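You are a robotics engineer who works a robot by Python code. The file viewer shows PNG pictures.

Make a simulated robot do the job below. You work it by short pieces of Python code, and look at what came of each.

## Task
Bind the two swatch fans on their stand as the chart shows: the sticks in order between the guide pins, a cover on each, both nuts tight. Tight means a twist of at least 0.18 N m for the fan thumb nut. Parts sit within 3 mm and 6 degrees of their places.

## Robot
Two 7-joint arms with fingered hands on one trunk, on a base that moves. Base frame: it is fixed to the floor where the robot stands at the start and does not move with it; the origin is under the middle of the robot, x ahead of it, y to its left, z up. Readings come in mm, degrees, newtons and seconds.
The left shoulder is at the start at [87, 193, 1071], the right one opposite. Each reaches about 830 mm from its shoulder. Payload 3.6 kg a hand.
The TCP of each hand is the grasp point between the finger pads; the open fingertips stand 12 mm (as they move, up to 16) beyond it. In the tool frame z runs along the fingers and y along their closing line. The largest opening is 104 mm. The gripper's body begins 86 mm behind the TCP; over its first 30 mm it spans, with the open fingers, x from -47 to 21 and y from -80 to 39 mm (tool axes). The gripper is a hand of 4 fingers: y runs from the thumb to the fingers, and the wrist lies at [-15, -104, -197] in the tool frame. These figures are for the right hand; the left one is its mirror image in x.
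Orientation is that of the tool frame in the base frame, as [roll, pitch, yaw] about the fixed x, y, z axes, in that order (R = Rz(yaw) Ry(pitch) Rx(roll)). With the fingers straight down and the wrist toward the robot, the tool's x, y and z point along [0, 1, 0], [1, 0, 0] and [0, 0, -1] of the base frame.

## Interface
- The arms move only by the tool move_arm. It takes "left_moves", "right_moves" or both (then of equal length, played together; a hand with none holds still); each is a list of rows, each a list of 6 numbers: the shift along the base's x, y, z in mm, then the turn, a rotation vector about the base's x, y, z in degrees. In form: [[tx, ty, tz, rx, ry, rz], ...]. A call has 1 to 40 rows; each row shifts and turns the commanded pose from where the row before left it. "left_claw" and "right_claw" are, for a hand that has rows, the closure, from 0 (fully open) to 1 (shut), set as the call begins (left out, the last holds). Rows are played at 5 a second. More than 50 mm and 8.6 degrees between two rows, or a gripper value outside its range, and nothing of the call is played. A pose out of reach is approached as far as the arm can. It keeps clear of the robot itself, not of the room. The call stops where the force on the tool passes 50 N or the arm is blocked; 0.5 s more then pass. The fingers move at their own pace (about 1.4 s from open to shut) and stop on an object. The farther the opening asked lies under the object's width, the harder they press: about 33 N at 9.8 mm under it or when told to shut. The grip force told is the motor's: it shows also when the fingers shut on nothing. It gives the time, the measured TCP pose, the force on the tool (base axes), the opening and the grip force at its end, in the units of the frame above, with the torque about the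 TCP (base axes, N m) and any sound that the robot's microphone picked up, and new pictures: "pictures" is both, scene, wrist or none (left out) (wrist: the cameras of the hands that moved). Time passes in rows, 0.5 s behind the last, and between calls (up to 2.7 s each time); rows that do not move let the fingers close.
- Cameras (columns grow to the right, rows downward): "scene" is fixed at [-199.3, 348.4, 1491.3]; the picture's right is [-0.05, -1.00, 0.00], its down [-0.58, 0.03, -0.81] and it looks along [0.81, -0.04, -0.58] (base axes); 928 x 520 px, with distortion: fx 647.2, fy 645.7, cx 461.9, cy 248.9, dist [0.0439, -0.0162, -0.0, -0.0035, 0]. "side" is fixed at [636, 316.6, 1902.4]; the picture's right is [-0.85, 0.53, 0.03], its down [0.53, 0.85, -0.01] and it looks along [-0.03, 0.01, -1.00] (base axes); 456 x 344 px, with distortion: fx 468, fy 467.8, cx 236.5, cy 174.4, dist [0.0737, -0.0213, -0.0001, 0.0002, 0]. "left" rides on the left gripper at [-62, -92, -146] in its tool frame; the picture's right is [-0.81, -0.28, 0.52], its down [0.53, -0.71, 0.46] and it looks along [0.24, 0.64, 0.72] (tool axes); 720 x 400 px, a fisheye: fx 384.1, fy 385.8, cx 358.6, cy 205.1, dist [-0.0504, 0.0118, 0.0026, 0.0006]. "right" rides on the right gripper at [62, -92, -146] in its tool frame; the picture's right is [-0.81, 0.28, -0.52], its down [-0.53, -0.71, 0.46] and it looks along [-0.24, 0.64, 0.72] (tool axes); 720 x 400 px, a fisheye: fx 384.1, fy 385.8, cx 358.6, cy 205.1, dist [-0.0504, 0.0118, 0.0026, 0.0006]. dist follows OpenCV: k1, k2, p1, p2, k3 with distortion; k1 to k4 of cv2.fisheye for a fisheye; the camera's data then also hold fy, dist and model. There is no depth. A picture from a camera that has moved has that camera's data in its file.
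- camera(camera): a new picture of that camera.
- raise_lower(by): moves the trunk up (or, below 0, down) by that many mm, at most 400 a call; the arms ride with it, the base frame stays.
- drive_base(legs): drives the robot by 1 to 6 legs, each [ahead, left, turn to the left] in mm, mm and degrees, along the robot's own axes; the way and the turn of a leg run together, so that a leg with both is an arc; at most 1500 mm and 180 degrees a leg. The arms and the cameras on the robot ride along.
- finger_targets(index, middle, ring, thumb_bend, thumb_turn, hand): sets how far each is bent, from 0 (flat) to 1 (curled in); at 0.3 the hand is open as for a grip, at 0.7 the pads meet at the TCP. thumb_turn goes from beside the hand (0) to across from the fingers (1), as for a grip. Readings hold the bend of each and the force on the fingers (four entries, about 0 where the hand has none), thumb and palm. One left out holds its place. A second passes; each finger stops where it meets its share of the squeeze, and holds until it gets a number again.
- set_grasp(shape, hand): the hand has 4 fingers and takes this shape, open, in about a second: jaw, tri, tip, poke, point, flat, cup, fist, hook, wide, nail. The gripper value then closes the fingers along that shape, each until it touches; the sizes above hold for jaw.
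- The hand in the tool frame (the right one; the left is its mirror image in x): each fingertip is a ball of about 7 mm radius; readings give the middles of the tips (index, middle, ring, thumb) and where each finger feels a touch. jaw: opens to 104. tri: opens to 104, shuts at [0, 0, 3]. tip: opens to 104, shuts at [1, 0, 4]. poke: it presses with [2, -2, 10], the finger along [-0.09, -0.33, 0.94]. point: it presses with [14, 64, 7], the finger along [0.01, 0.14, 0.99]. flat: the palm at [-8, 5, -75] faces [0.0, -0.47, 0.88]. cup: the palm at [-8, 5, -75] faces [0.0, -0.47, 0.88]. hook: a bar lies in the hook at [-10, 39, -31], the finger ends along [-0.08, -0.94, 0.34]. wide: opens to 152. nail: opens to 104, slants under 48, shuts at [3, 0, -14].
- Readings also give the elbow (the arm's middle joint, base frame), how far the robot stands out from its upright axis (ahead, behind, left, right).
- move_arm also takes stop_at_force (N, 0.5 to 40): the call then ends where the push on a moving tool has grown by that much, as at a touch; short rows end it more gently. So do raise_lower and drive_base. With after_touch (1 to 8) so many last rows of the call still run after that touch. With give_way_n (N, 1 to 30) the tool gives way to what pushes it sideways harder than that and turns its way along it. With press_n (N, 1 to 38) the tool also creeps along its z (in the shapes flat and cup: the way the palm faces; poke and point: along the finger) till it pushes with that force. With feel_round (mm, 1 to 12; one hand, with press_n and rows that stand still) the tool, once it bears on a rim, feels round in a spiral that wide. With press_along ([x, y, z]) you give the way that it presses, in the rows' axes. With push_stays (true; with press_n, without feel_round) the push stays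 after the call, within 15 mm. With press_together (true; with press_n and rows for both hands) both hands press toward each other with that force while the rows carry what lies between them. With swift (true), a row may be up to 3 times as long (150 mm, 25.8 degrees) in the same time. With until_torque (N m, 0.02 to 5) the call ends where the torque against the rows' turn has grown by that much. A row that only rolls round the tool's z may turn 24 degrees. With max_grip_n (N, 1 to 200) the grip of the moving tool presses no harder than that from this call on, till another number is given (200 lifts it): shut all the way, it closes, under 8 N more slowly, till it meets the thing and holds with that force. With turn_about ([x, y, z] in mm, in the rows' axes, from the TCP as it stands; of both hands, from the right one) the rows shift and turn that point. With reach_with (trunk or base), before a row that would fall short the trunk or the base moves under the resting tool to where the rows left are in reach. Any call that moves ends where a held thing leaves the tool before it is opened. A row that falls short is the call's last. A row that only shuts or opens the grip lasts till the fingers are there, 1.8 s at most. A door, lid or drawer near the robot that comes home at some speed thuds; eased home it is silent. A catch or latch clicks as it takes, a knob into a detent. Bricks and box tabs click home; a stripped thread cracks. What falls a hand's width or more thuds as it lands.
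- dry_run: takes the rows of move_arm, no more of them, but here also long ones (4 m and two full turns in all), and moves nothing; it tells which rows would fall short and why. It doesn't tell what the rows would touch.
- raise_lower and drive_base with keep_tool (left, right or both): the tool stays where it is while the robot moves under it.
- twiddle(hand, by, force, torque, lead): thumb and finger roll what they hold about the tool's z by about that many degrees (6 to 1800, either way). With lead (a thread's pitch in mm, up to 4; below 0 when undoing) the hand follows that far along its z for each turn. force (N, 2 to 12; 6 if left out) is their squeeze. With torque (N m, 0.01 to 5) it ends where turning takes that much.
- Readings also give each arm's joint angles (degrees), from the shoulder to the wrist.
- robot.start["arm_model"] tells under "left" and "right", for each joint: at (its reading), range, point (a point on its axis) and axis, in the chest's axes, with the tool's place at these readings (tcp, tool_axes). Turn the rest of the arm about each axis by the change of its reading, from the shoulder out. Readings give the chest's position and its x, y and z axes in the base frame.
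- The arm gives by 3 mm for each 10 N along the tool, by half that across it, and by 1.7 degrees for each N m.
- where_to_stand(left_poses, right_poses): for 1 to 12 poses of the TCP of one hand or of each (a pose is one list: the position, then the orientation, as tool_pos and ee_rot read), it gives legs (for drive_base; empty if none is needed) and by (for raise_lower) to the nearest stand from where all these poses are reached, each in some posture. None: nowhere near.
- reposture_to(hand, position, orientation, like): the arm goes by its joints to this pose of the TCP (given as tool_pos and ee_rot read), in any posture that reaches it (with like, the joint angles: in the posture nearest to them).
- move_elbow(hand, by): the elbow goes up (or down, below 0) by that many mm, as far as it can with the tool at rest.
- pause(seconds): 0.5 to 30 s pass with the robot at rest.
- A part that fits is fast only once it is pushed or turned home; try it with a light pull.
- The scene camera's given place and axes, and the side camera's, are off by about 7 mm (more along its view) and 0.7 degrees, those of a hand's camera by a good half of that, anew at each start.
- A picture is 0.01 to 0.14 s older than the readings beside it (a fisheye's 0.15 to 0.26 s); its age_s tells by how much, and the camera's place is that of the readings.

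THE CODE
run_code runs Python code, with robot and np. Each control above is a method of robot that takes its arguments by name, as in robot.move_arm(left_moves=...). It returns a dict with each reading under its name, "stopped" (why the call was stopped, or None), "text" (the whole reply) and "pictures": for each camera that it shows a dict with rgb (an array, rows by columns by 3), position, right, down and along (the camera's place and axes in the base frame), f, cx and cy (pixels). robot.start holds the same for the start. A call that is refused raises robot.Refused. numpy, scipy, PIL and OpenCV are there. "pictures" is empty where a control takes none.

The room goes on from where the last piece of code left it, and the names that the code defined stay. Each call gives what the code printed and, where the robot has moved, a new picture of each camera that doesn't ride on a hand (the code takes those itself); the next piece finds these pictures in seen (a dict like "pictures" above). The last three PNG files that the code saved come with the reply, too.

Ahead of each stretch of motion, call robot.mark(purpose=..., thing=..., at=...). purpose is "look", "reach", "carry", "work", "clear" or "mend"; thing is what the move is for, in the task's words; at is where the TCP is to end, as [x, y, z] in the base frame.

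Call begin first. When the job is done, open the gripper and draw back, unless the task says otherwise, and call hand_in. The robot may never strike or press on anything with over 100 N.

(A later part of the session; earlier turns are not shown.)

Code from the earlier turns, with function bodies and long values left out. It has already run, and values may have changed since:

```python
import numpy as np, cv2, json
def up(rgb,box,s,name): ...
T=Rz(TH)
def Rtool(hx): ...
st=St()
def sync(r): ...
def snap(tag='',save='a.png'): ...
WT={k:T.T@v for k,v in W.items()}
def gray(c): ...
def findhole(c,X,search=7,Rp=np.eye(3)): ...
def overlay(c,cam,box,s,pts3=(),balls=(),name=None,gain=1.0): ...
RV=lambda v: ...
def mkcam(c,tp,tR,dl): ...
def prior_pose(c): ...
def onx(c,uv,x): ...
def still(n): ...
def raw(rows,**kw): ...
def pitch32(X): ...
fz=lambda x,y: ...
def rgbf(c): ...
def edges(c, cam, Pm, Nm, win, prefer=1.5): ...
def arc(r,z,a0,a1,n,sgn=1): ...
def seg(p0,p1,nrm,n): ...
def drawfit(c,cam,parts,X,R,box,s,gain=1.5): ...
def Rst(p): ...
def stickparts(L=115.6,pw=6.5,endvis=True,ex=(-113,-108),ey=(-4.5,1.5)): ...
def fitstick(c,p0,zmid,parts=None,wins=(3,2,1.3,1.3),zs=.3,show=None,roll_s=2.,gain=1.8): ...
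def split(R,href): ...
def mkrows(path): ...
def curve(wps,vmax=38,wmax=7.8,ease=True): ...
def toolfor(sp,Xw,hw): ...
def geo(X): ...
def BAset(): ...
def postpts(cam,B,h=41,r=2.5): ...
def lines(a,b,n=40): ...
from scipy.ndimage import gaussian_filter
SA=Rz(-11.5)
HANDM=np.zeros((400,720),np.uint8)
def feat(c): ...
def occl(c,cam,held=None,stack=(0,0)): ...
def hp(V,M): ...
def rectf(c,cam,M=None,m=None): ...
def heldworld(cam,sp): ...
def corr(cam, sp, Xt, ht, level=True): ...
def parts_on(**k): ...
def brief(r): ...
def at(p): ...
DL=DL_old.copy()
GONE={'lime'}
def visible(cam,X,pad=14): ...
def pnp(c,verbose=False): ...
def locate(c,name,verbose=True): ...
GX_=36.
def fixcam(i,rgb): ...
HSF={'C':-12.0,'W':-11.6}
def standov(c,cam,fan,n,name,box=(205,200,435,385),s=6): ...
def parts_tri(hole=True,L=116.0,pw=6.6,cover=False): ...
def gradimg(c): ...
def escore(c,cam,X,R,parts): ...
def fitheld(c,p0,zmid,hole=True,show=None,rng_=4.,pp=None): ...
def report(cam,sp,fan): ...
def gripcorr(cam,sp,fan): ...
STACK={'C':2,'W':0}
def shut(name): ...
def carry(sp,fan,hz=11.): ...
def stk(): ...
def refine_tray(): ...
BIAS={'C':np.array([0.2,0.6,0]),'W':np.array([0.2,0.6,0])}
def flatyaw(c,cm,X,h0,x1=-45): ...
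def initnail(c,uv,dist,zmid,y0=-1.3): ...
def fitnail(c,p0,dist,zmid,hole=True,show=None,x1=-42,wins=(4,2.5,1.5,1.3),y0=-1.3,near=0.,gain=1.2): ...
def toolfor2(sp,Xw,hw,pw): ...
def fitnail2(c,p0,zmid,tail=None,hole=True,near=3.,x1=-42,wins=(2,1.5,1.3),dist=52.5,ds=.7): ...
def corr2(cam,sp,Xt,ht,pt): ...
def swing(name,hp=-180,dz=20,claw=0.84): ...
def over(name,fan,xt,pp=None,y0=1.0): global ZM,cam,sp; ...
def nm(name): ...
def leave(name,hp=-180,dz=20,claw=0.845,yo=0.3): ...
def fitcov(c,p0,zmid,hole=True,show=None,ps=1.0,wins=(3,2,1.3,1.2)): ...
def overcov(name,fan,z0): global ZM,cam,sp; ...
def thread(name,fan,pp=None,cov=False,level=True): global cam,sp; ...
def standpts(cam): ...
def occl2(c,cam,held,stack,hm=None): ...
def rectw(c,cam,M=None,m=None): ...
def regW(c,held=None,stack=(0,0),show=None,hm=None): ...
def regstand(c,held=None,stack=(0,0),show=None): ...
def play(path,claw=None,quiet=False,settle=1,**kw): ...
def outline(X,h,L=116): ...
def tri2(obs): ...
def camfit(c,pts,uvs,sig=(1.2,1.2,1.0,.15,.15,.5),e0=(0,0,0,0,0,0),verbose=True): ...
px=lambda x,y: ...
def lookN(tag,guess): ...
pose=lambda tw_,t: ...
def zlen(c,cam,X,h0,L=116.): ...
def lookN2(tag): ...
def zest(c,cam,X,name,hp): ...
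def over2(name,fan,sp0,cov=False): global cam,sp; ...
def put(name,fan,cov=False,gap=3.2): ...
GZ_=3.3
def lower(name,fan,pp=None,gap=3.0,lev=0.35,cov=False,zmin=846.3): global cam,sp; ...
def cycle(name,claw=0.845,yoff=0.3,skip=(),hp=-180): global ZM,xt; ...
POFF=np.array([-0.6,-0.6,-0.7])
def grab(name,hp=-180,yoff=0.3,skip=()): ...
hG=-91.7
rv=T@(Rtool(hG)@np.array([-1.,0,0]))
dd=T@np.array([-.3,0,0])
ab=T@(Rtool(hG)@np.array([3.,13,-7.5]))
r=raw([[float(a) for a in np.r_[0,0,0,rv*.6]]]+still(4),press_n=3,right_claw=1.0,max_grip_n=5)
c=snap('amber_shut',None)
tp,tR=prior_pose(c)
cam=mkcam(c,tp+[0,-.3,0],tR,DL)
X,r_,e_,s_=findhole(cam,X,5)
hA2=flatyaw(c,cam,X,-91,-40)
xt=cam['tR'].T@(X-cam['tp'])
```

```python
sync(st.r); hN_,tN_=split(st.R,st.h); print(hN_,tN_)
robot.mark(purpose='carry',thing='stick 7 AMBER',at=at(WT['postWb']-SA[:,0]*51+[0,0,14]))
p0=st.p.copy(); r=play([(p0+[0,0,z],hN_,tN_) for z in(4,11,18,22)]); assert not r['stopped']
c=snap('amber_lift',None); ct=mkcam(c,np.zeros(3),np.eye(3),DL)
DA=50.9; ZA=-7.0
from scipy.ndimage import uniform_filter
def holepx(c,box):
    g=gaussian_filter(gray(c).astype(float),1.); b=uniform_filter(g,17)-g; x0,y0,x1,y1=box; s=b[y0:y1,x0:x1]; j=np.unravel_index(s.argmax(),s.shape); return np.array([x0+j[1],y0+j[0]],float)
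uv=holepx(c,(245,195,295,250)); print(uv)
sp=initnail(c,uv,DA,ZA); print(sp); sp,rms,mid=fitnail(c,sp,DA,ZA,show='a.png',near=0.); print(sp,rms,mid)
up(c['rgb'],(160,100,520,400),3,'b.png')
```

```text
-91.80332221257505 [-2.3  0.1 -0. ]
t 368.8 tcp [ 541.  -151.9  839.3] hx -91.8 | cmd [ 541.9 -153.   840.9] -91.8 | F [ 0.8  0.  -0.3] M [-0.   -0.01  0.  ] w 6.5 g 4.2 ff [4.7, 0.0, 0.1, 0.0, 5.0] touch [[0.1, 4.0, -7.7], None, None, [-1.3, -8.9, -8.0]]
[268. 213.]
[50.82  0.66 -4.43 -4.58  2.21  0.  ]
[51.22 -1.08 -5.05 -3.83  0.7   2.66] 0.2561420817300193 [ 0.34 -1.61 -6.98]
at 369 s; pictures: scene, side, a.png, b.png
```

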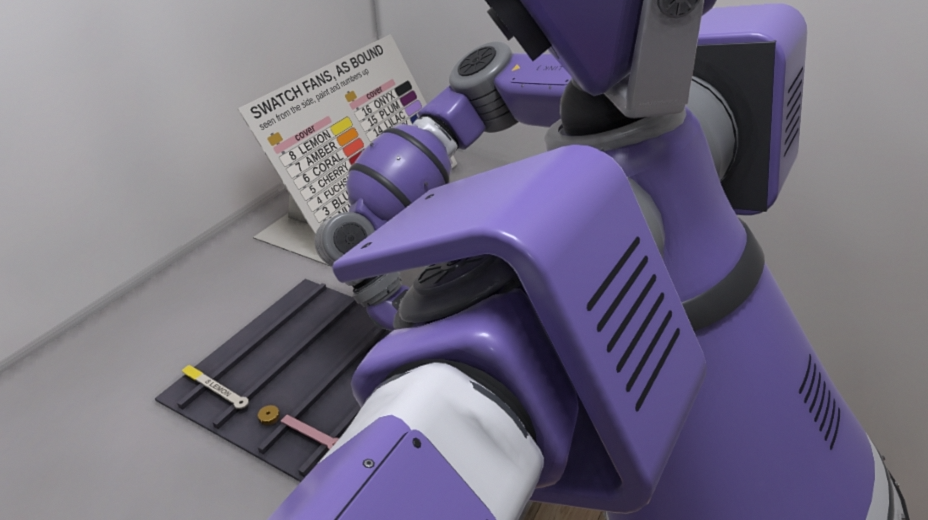

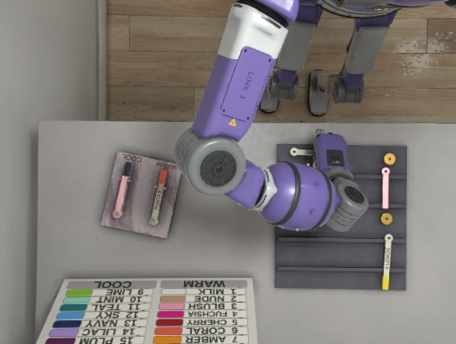

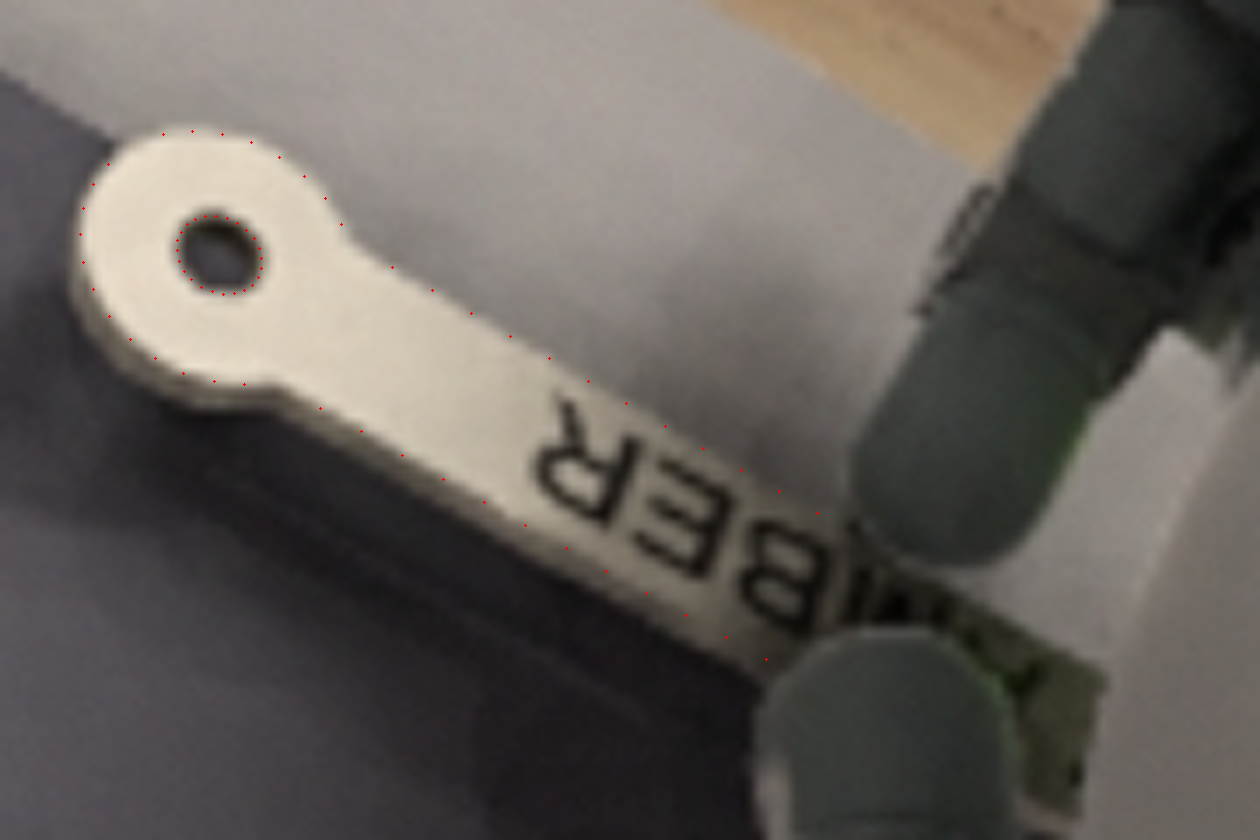

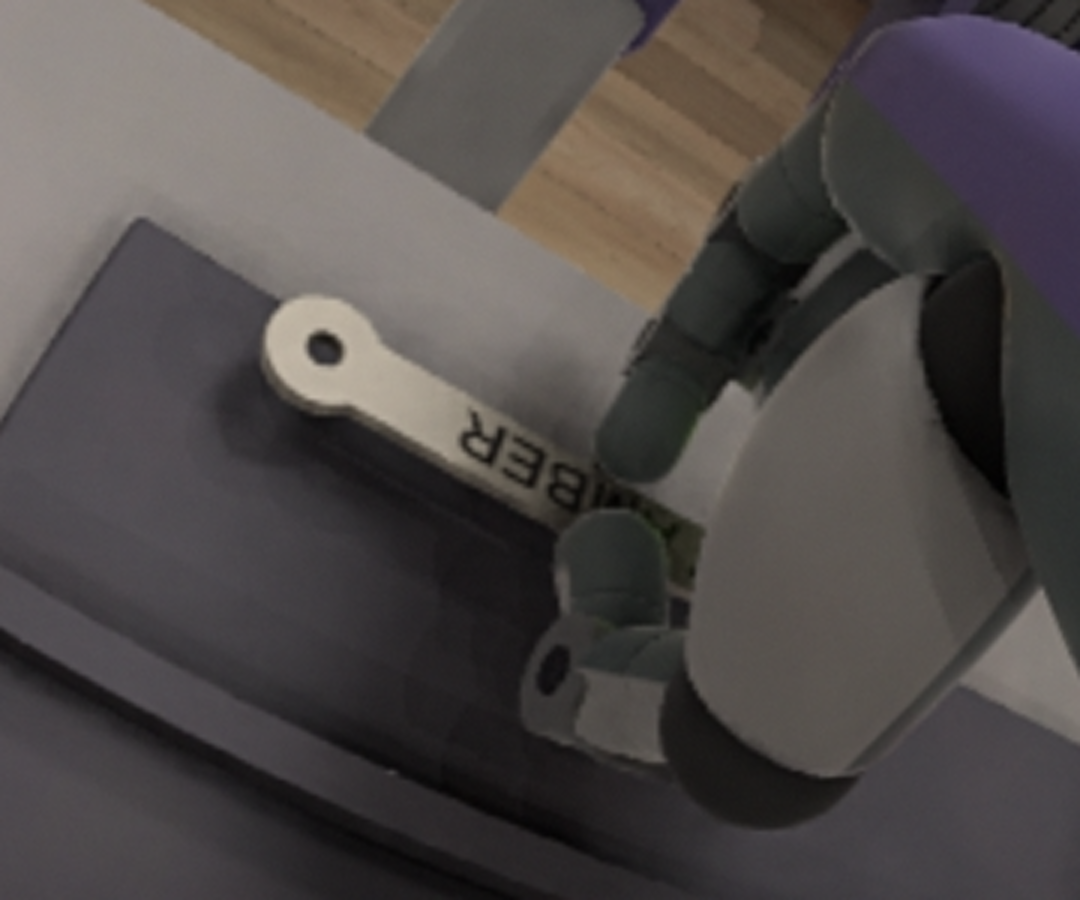

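```python
sp[5]=2.
p,R=toolfor2(sp,WT['postWt']+SA@BIAS['W']+[0,0,9.5],HSF['W']+.6,-1.5); h,t=split(R,0); p=p-np.array([.3,-.3,0.]); p0=st.p.copy()
path=curve([(p0+[2,-6,24],hN_+2,tN_),(p0+[12,-60,55],hN_+16,tN_*.5+t*.5),(np.array([595,-370,900.]),-38,t),(p+[-5,22,16],h-5,t),(p+[0,0,2],h,t)])+[(p,h,t)]
rows,_,_=mkrows(path); o=robot.dry_run(right_moves=rows)['text']; assert o.startswith('every row'),o
r=play(path); assert not r['stopped']
c=snap('amber_over',None); sp0=sp.copy()
sp,rms,mid=fitnail(c,sp,DA+.3,ZA,show='b.png',near=3.,y0=-1.6); print('near3',sp,rms,mid)
sp_,rms,mid=fitnail(c,sp0,DA+.3,ZA,near=0.,y0=-1.6); print('near0',sp_,rms,mid)
NM=cv2.dilate((HANDM>0).astype(np.uint8),np.ones((7,7),np.uint8))
cam,e,ncc=regW(c,sp,stk(),hm=NM); print('reg',e,round(ncc,2)); report(cam,sp,'W'); standov(c,cam,'W',6,'a.png',box=(215,165,485,385),s=5)
```

```text
t 372.1 tcp [ 648.4 -509.6  872.3] hx -10.3 | cmd [ 650.6 -507.9  873.3] -10.3 | F [-0.6  0.2  0.8] M [0.01 0.02 0.02] w 6.4 g 5.1 ff [4.6, 0.0, 0.0, 0.0, 4.5] touch [[-0.1, 4.3, -6.8], None, None, [-1.1, -7.5, -8.6]]
near3 [51.29 -1.71 -2.54 -6.65  0.24  2.52] 0.20366667785032821 [ 0.26 -1.72 -6.99]
near0 [51.24 -0.96 -1.46 -7.83  1.43  2.12] 0.18603182963979084 [ 0.33 -2.04 -6.99]
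reg [ 0.73  0.34  0.11 -0.38] 0.8
hole-tip (stand axes) [-0.89 -0.22  6.26] heading -10.88 pitch -4.36 at pins [-0.65 -1.   20.29]
at 372 s; pictures: scene, side, b.png, a.png
```

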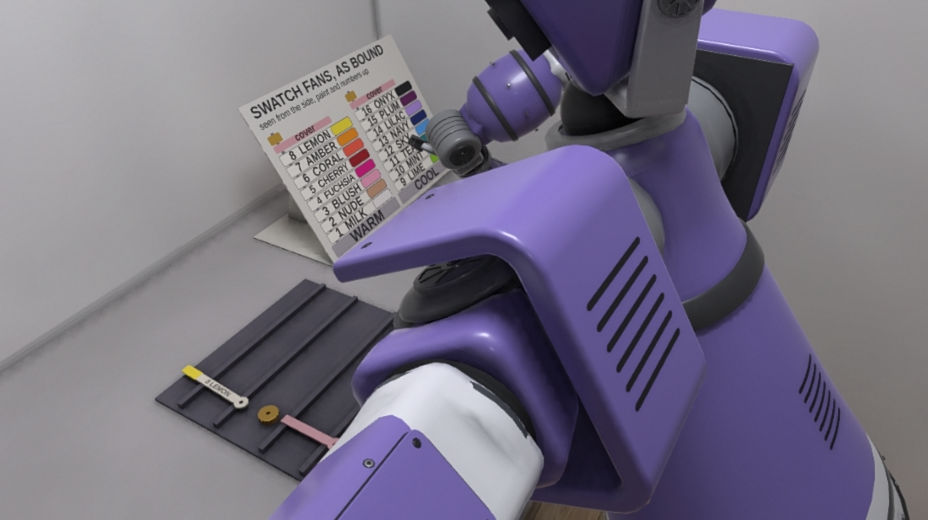

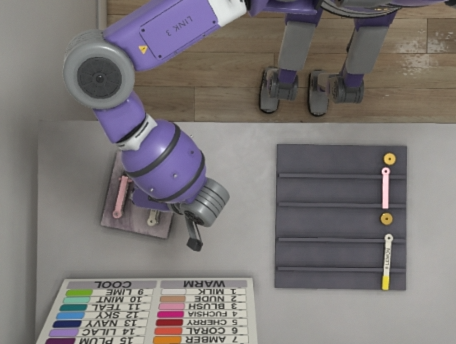

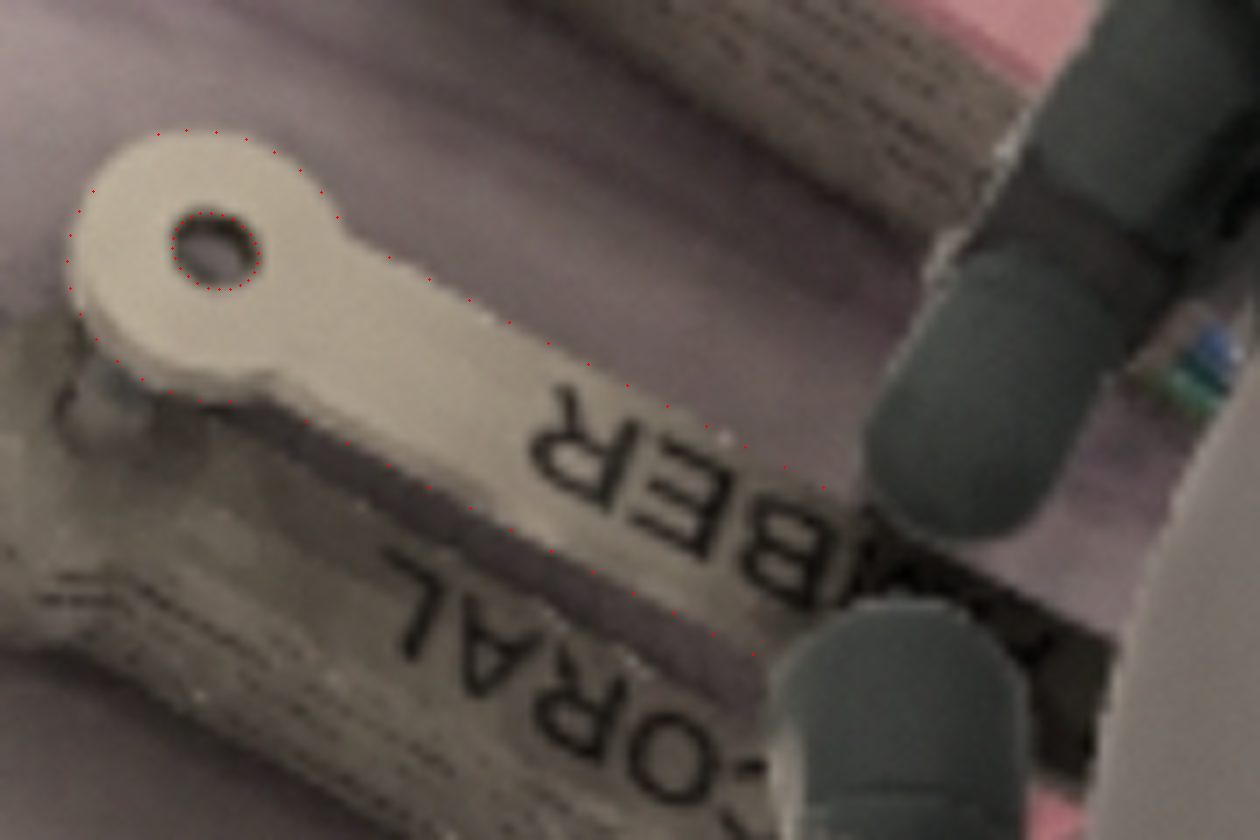

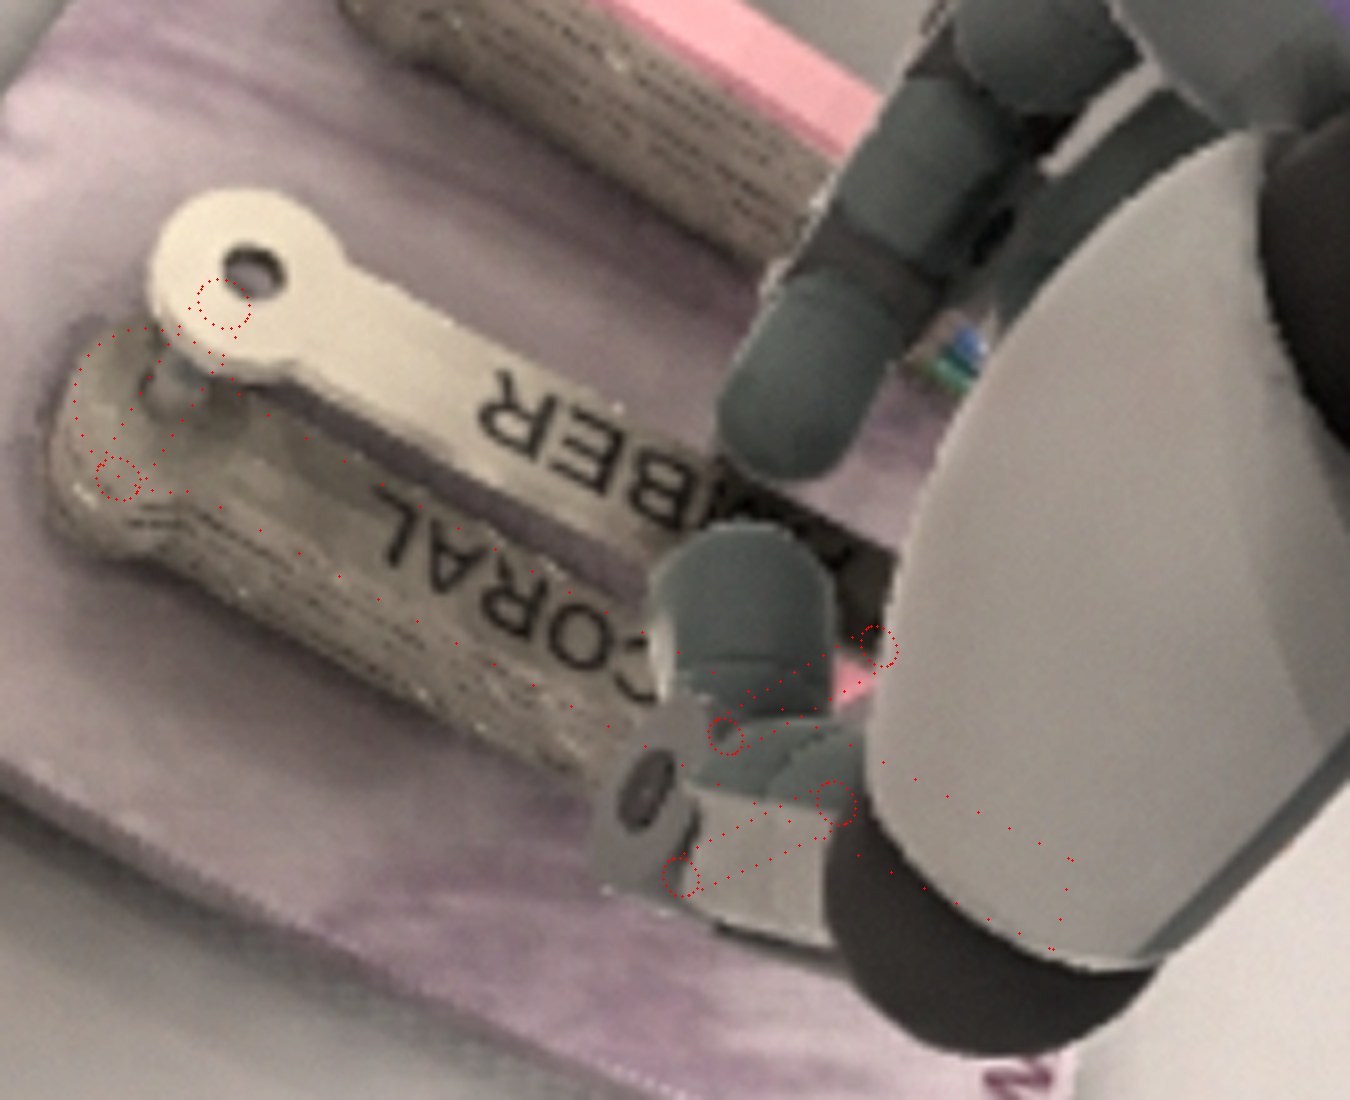

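```python
sp=.7*sp+.3*sp_
p,h,t=corr2(cam,sp,WT['postWt']+SA@np.array([.4,0,0])+[0,0,-2.0],HSF['W'],-3.5); dz=st.p[2]-p[2]; print(p-st.p,h-st.h,t)
play([(p+SA@np.array([0,y,0])+[0,0,d],h,t) for d,y in((dz-.7,.9),(6.3,.6),(4.4,-.2),(2.3,-.6),(0,-.1))])
c=snap('amber_in',None); sp0=sp; sp,rms,mid=fitnail(c,sp,DA+.3,ZA,hole=False,near=3.,y0=-1.6); print(sp,sp-sp0,rms)
cam,e,ncc=regW(c,sp,stk(),hm=NM); print('reg',e,round(ncc,2)); report(cam,sp,'W'); standov(c,cam,'W',6,'a.png',box=(215,165,485,385),s=5)
```

```text
[ 1.5   0.47 -9.02] -0.3641427525650318 [-2.    3.55 -0.  ]
t 373.3 tcp [ 649.4 -507.6  864.1] hx -10.8 | cmd [ 652.1 -507.5  864.3] -10.7 | F [-0.5 -0.7  0.5] M [0.   0.   0.02] w 6.2 g 5.4 ff [5.2, 0.0, 0.0, 0.1, 4.3] touch [[0.4, 4.6, -8.3], None, None, [-1.3, -8.2, -7.9]]
[50.95 -2.22 -7.26 -1.42 -0.52  4.97] [-0.32 -0.73 -5.05  5.59 -1.12  2.57] 0.27101242505673323
reg [ 1.94 -0.76  1.   -0.54] 0.77
hole-tip (stand axes) [0.5  1.7  4.39] heading -10.76 pitch 2.00 at pins [0.56 0.75 9.99]
at 373 s; pictures: scene, side, a.png
```

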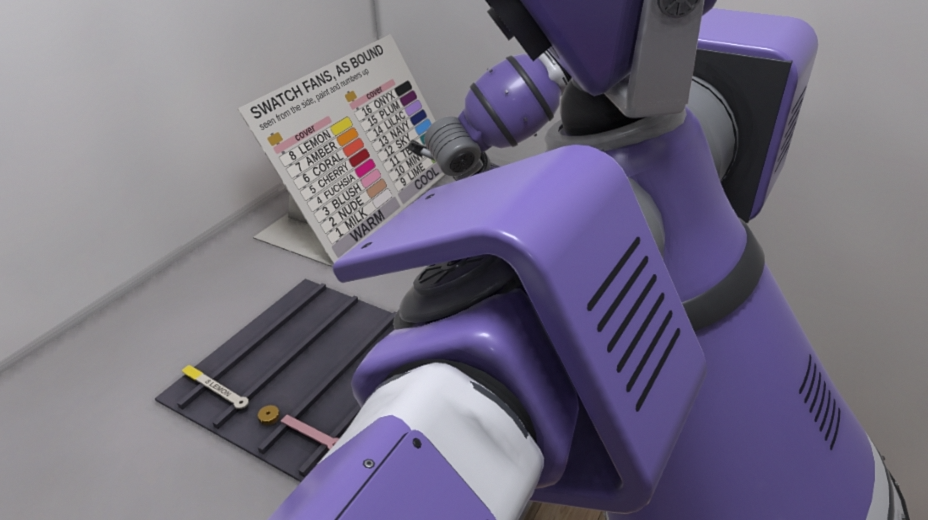

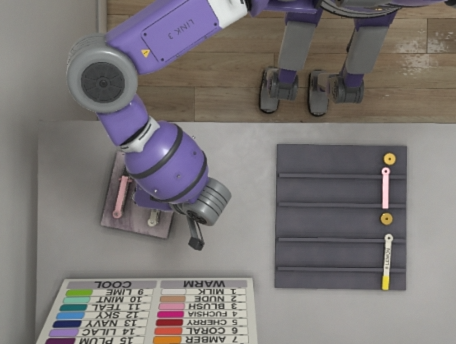

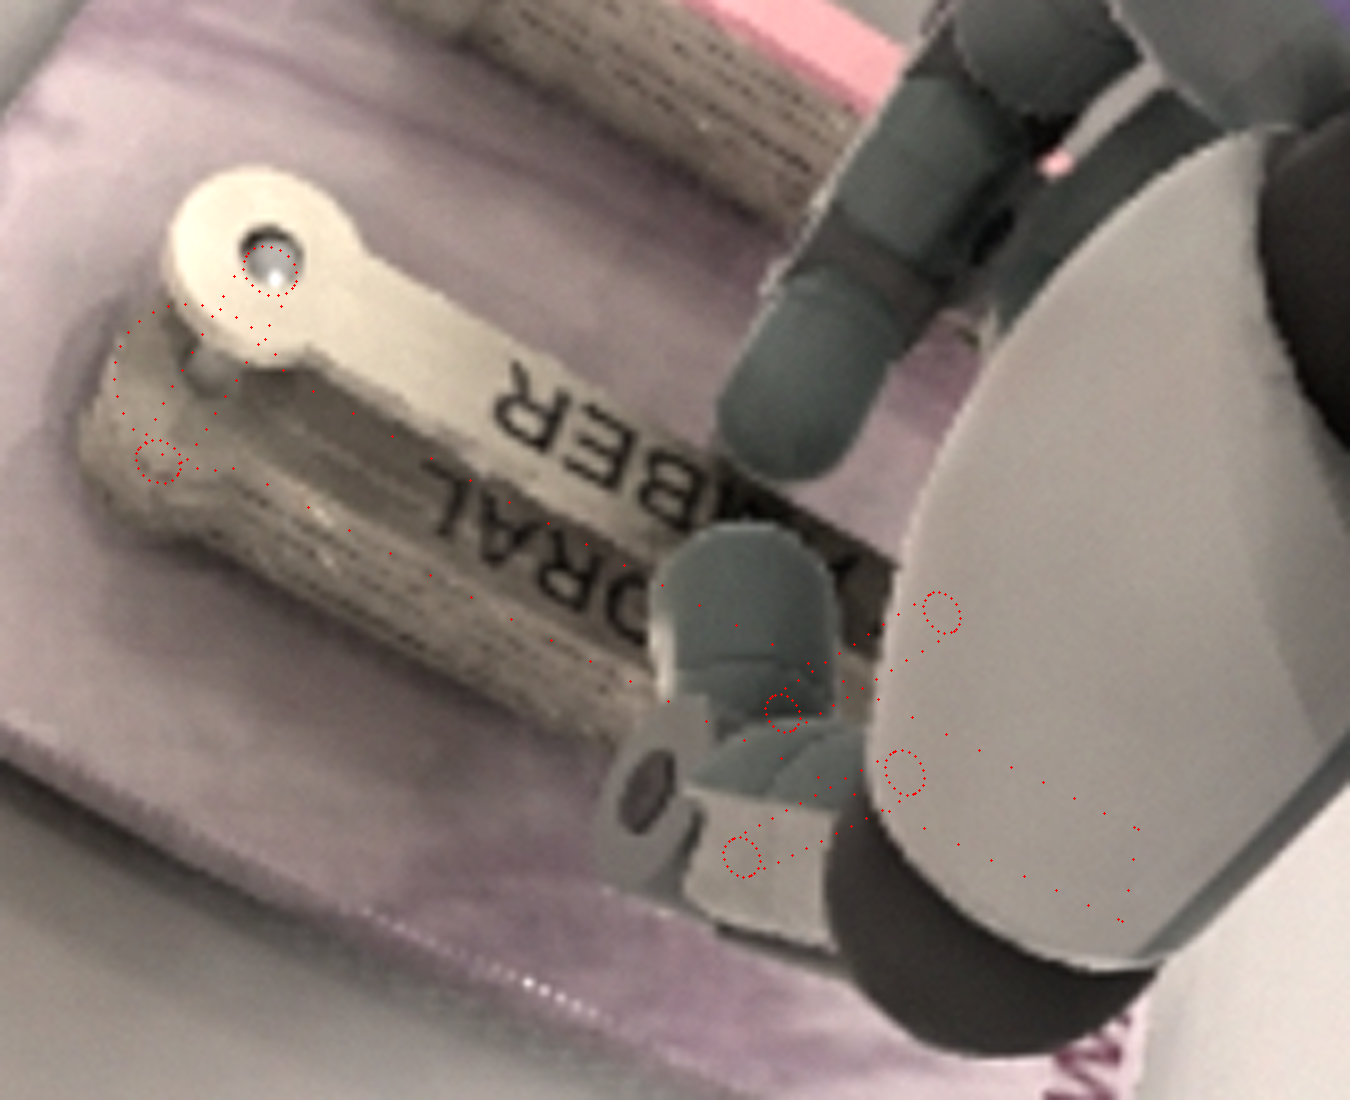

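```python
h,t=split(st.R,st.h); p=st.p+SA@np.array([-.7,-.4,0])
play([(p,h,t),(p,h,t+[0,-1,0]),(p-[0,0,.3],h,t+[0,-2.2,0]),(p-[0,0,.6],h,t+[0,-3.2,0])],settle=2)
c=snap('amber_in2',None); sp0=sp; sp,rms,mid=fitnail(c,sp,DA+.3,ZA,hole=False,near=3.,y0=-1.6); print(sp,sp-sp0,rms)
cam,e,ncc=regW(c,sp,stk(),hm=NM); print('reg',e,round(ncc,2)); report(cam,sp,'W'); standov(c,cam,'W',6,'a.png',box=(215,165,485,385),s=5)
```

```text
t 374.6 tcp [ 649.3 -508.   863.4] hx -10.8 | cmd [ 651.4 -507.8  863.7] -10.7 | F [-1.3 -0.2 -0.1] M [-0.01  0.    0.  ] w 5.6 g 5.3 ff [4.0, 0.1, 0.0, 0.0, 3.9] touch [[-1.2, 3.4, -8.3], None, None, [-1.7, -8.1, -6.5]]
[50.84 -1.01 -2.86 -6.35  1.27 -1.96] [-0.11  1.21  4.4  -4.94  1.79 -6.92] 0.21861459985532825
reg [ 1.63  0.24  0.85 -0.56] 0.78
hole-tip (stand axes) [ 0.78  0.74 -3.86] heading -13.12 pitch -5.96 at pins [ 1.23  2.91 12.28]
at 375 s; pictures: scene, side, a.png
```

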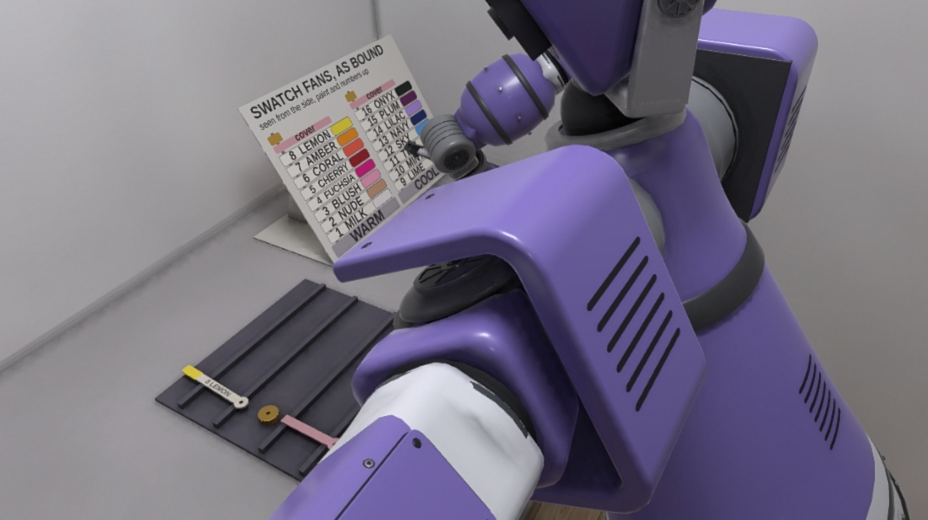

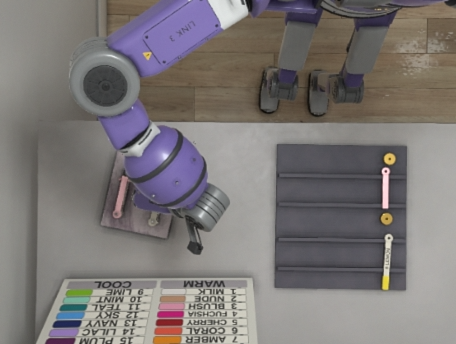

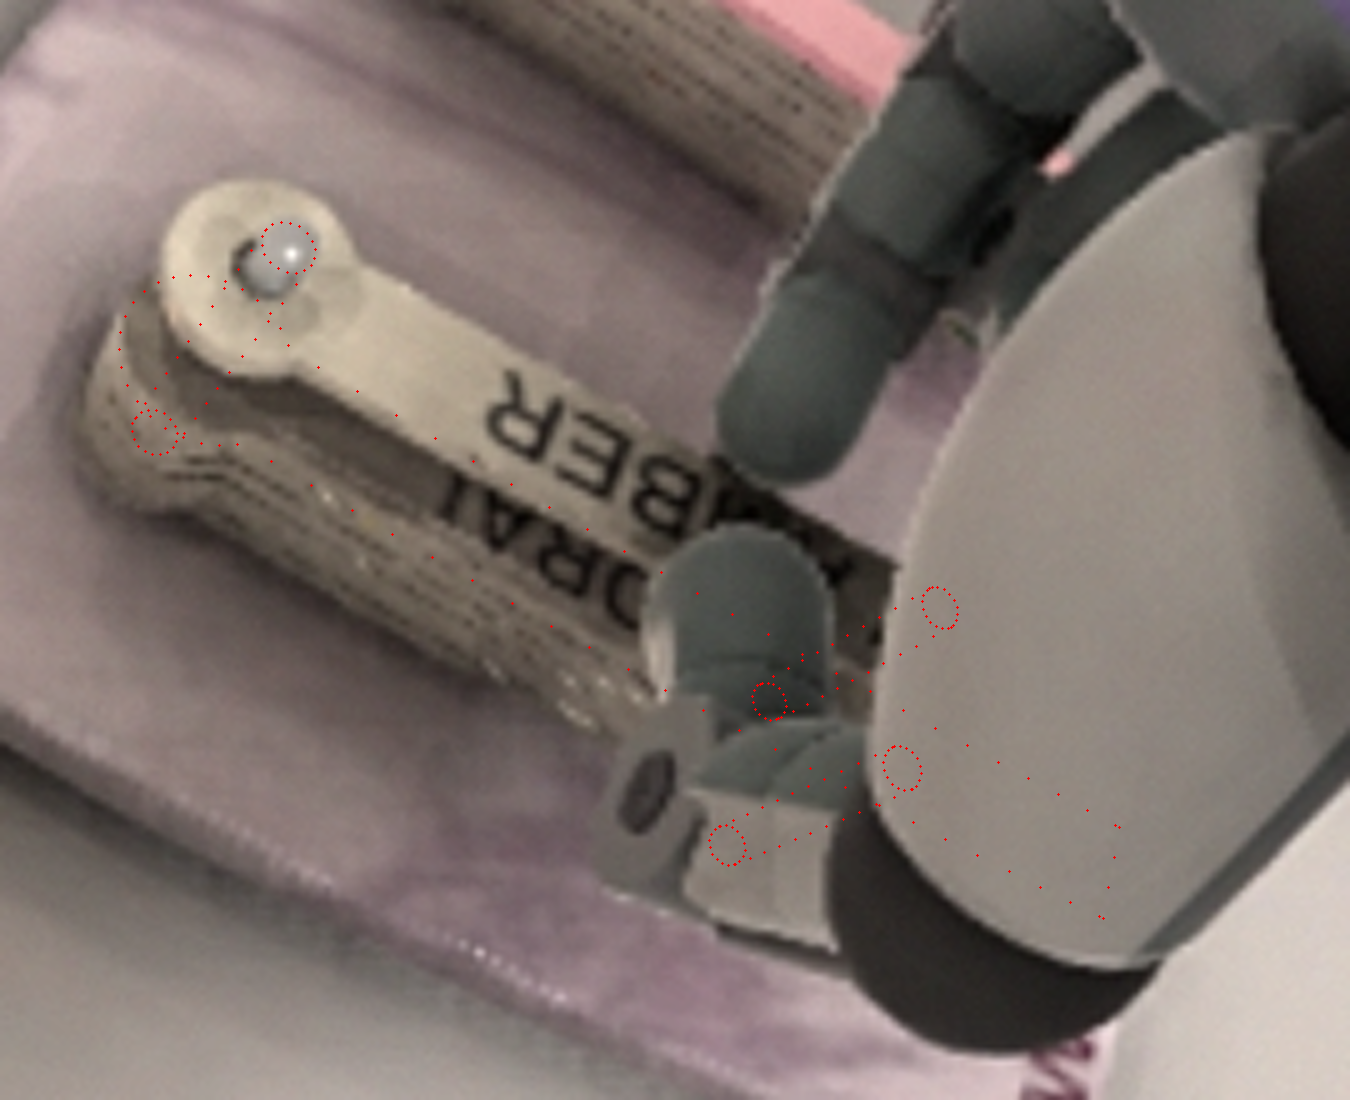

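```python
gp=cam['tp']+cam['tR']@np.array([0,-1.7,ZA+1.5]); print('grip point',SA.T@(gp-WT['postWb']))
h,t=split(st.R,st.h); p=st.p+SA@np.array([-.3,-1.3,0]); drop=gp[2]-849.4-2.0
zs=[1,4,8,12,15,drop,drop]; fs=[.3,.6,.9,1,1,1,1]
r=play([(p-[0,0,z],h,t+np.array([0,3.2,0])*f) for z,f in zip(zs,fs)],stop_at_force=2.5)
c=snap('amber_low',None); sp0=sp; sp,rms,mid=fitnail(c,sp,DA+.3,ZA,hole=False,near=3.,y0=-1.6); print(sp,sp-sp0,rms)
cam,e,ncc=regW(c,sp,(9,7),hm=NM); print('reg',e,round(ncc,2)); report(cam,sp,'W'); standov(c,cam,'W',0,'a.png',box=(215,165,485,385),s=5)
gp=cam['tp']+cam['tR']@np.array([0,-1.7,ZA+1.5]); print('grip point',SA.T@(gp-WT['postWb']))
```

```text
grip point [-50.08   1.43  39.16]
t 376.6 tcp [ 649.4 -508.7  845.9] hx -10.7 | cmd [ 650.8 -509.   846.2] -10.7 | F [-1.2  0.2  0.6] M [0.01 0.02 0.02] w 5.5 g 4.6 ff [4.2, 0.1, 0.0, 0.0, 4.6] touch [[-0.3, 4.5, -8.5], None, None, [-0.9, -8.0, -7.2]]
   ["stopped in row 7 (right hand): the force on the tool changed by as much as was asked; the commanded pose now lies on the row's line, as far along as the tool got"]
[50.7  -2.67 -7.37 -1.57 -1.41 13.76] [-0.14 -1.66 -4.51  4.78 -2.68 15.72] 0.2978642209447684
reg [ 1.16 -0.53  0.03 -0.48] 0.72
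hole-tip (stand axes) [ -0.05   0.79 -14.87] heading -9.54 pitch 2.03 at pins [ 0.05 -1.78 -9.31]
grip point [-50.55  -0.5   21.06]
at 377 s; pictures: scene, side, a.png
```

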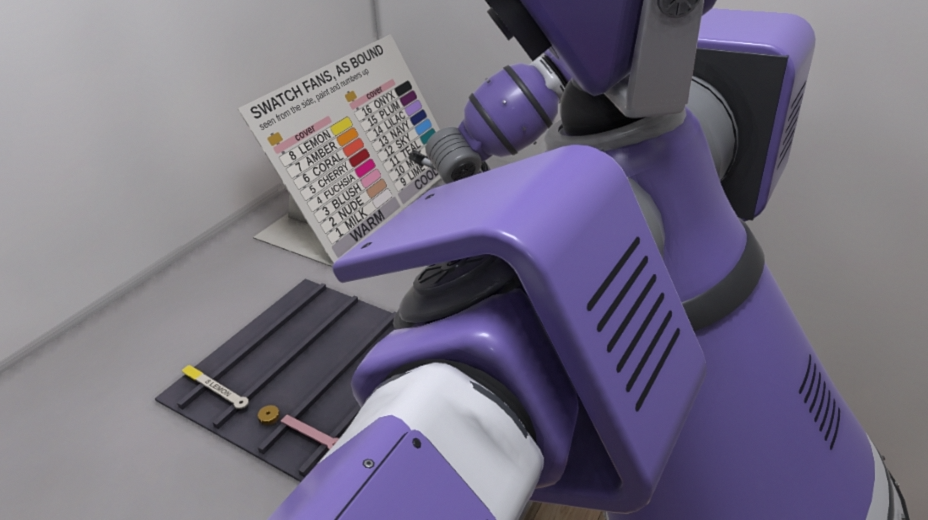

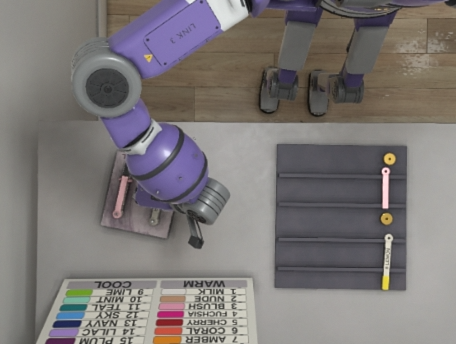

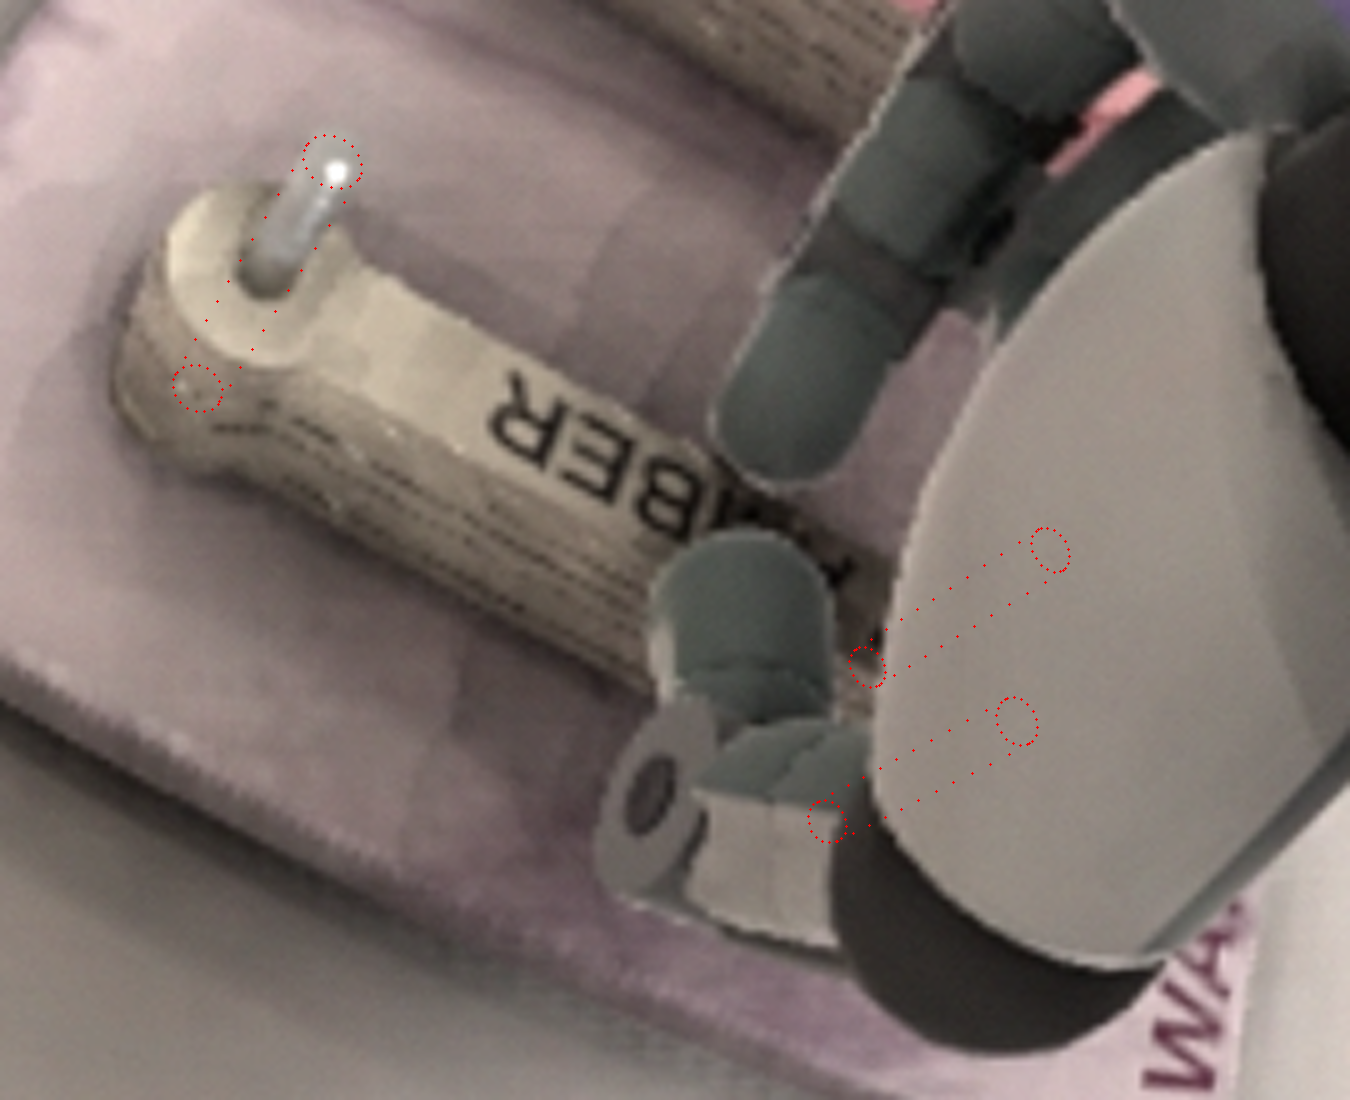

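```python
STACK['W']=7; GONE.add('amber')
hp=-183.; tpL=WT['lemon']-Rtool(hp)@np.array([GX_,0.3,GZ_]); pg=tpL-POFF+[0,0,20]
robot.mark(purpose='clear',thing='stick 7 AMBER',at=at([st.p[0]-12,st.p[1]+35,907]))
p0=st.p.copy(); h0,t0=split(st.R,st.h); top=np.array([p0[0],p0[1],884.])
r=play([(p0,h0,t0),(p0+[0,0,1],h0,t0)]+curve([(p0+[0,0,16],h0,t0),(top,h0-1,t0*.5),(top+[-12,35,23],h0-13)]),claw=0.8,settle=0); assert not r['stopped']
robot.mark(purpose='reach',thing='stick 8 LEMON',at=at(tpL))
st.r=robot.set_grasp(shape='tri',hand='right')
c=snap('amber_placed','a.png')
p0=st.p.copy(); mid=np.array([(p0[0]+pg[0])/2-65,(p0[1]+pg[1])/2,914])
path=curve([(mid,(st.h+hp)/2),(pg+[-3,-16,22],hp+6),(pg+[0,0,2],hp)])+[(pg,hp,np.zeros(3))]
rows,_,_=mkrows(path+[(pg-[0,0,20],hp)]); o=robot.dry_run(right_moves=rows)['text']; assert o.startswith('every row'),o
r=play(path,claw=0.845,max_grip_n=5)
c=snap('lemon_look','b.png'); GONE.add('lemon'); cam,X,xt=locate(c,'lemon'); GONE.discard('lemon'); WT['lemon']=X; print(flatyaw(c,cam,X,-184,-30),zlen(c,cam,X,-184))
```

```text
t 379.1 tcp [ 637.5 -473.4  907.1] hx -23.8 | cmd [ 638.8 -474.   907. ] -23.7 | F [ 0.4 -0.4  0.9] M [0.03 0.02 0.  ] w 20.8 g 0.1 ff [0.0, 0.0, 0.0, 0.1, 0.0] touch None
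t 385.7 tcp [767.3  14.4 861.5] hx 176.6 | cmd [769.4  13.4 861.8] -183.0 | F [ 0.5 -0.9  1. ] M [ 0.01 -0.02  0.02] w 16.8 g 0.1 ff [0.0, 0.1, 0.0, 0.1, 0.1] touch None
pnp ['covA'] [ 0.59  0.08 -0.11  0.   -0.02 -0.03] rms px 0.03
lemon hole [732.15  14.37 837.8 ] in tool [35.82 -2.67 23.54] tool [767.94  14.63 861.52]
-184.30000000000032 (np.float64(24.21782248726757), np.float64(-183.79999999999984), np.float64(115.03855445398723))
at 386 s; pictures: scene, side, a.png, b.png
```

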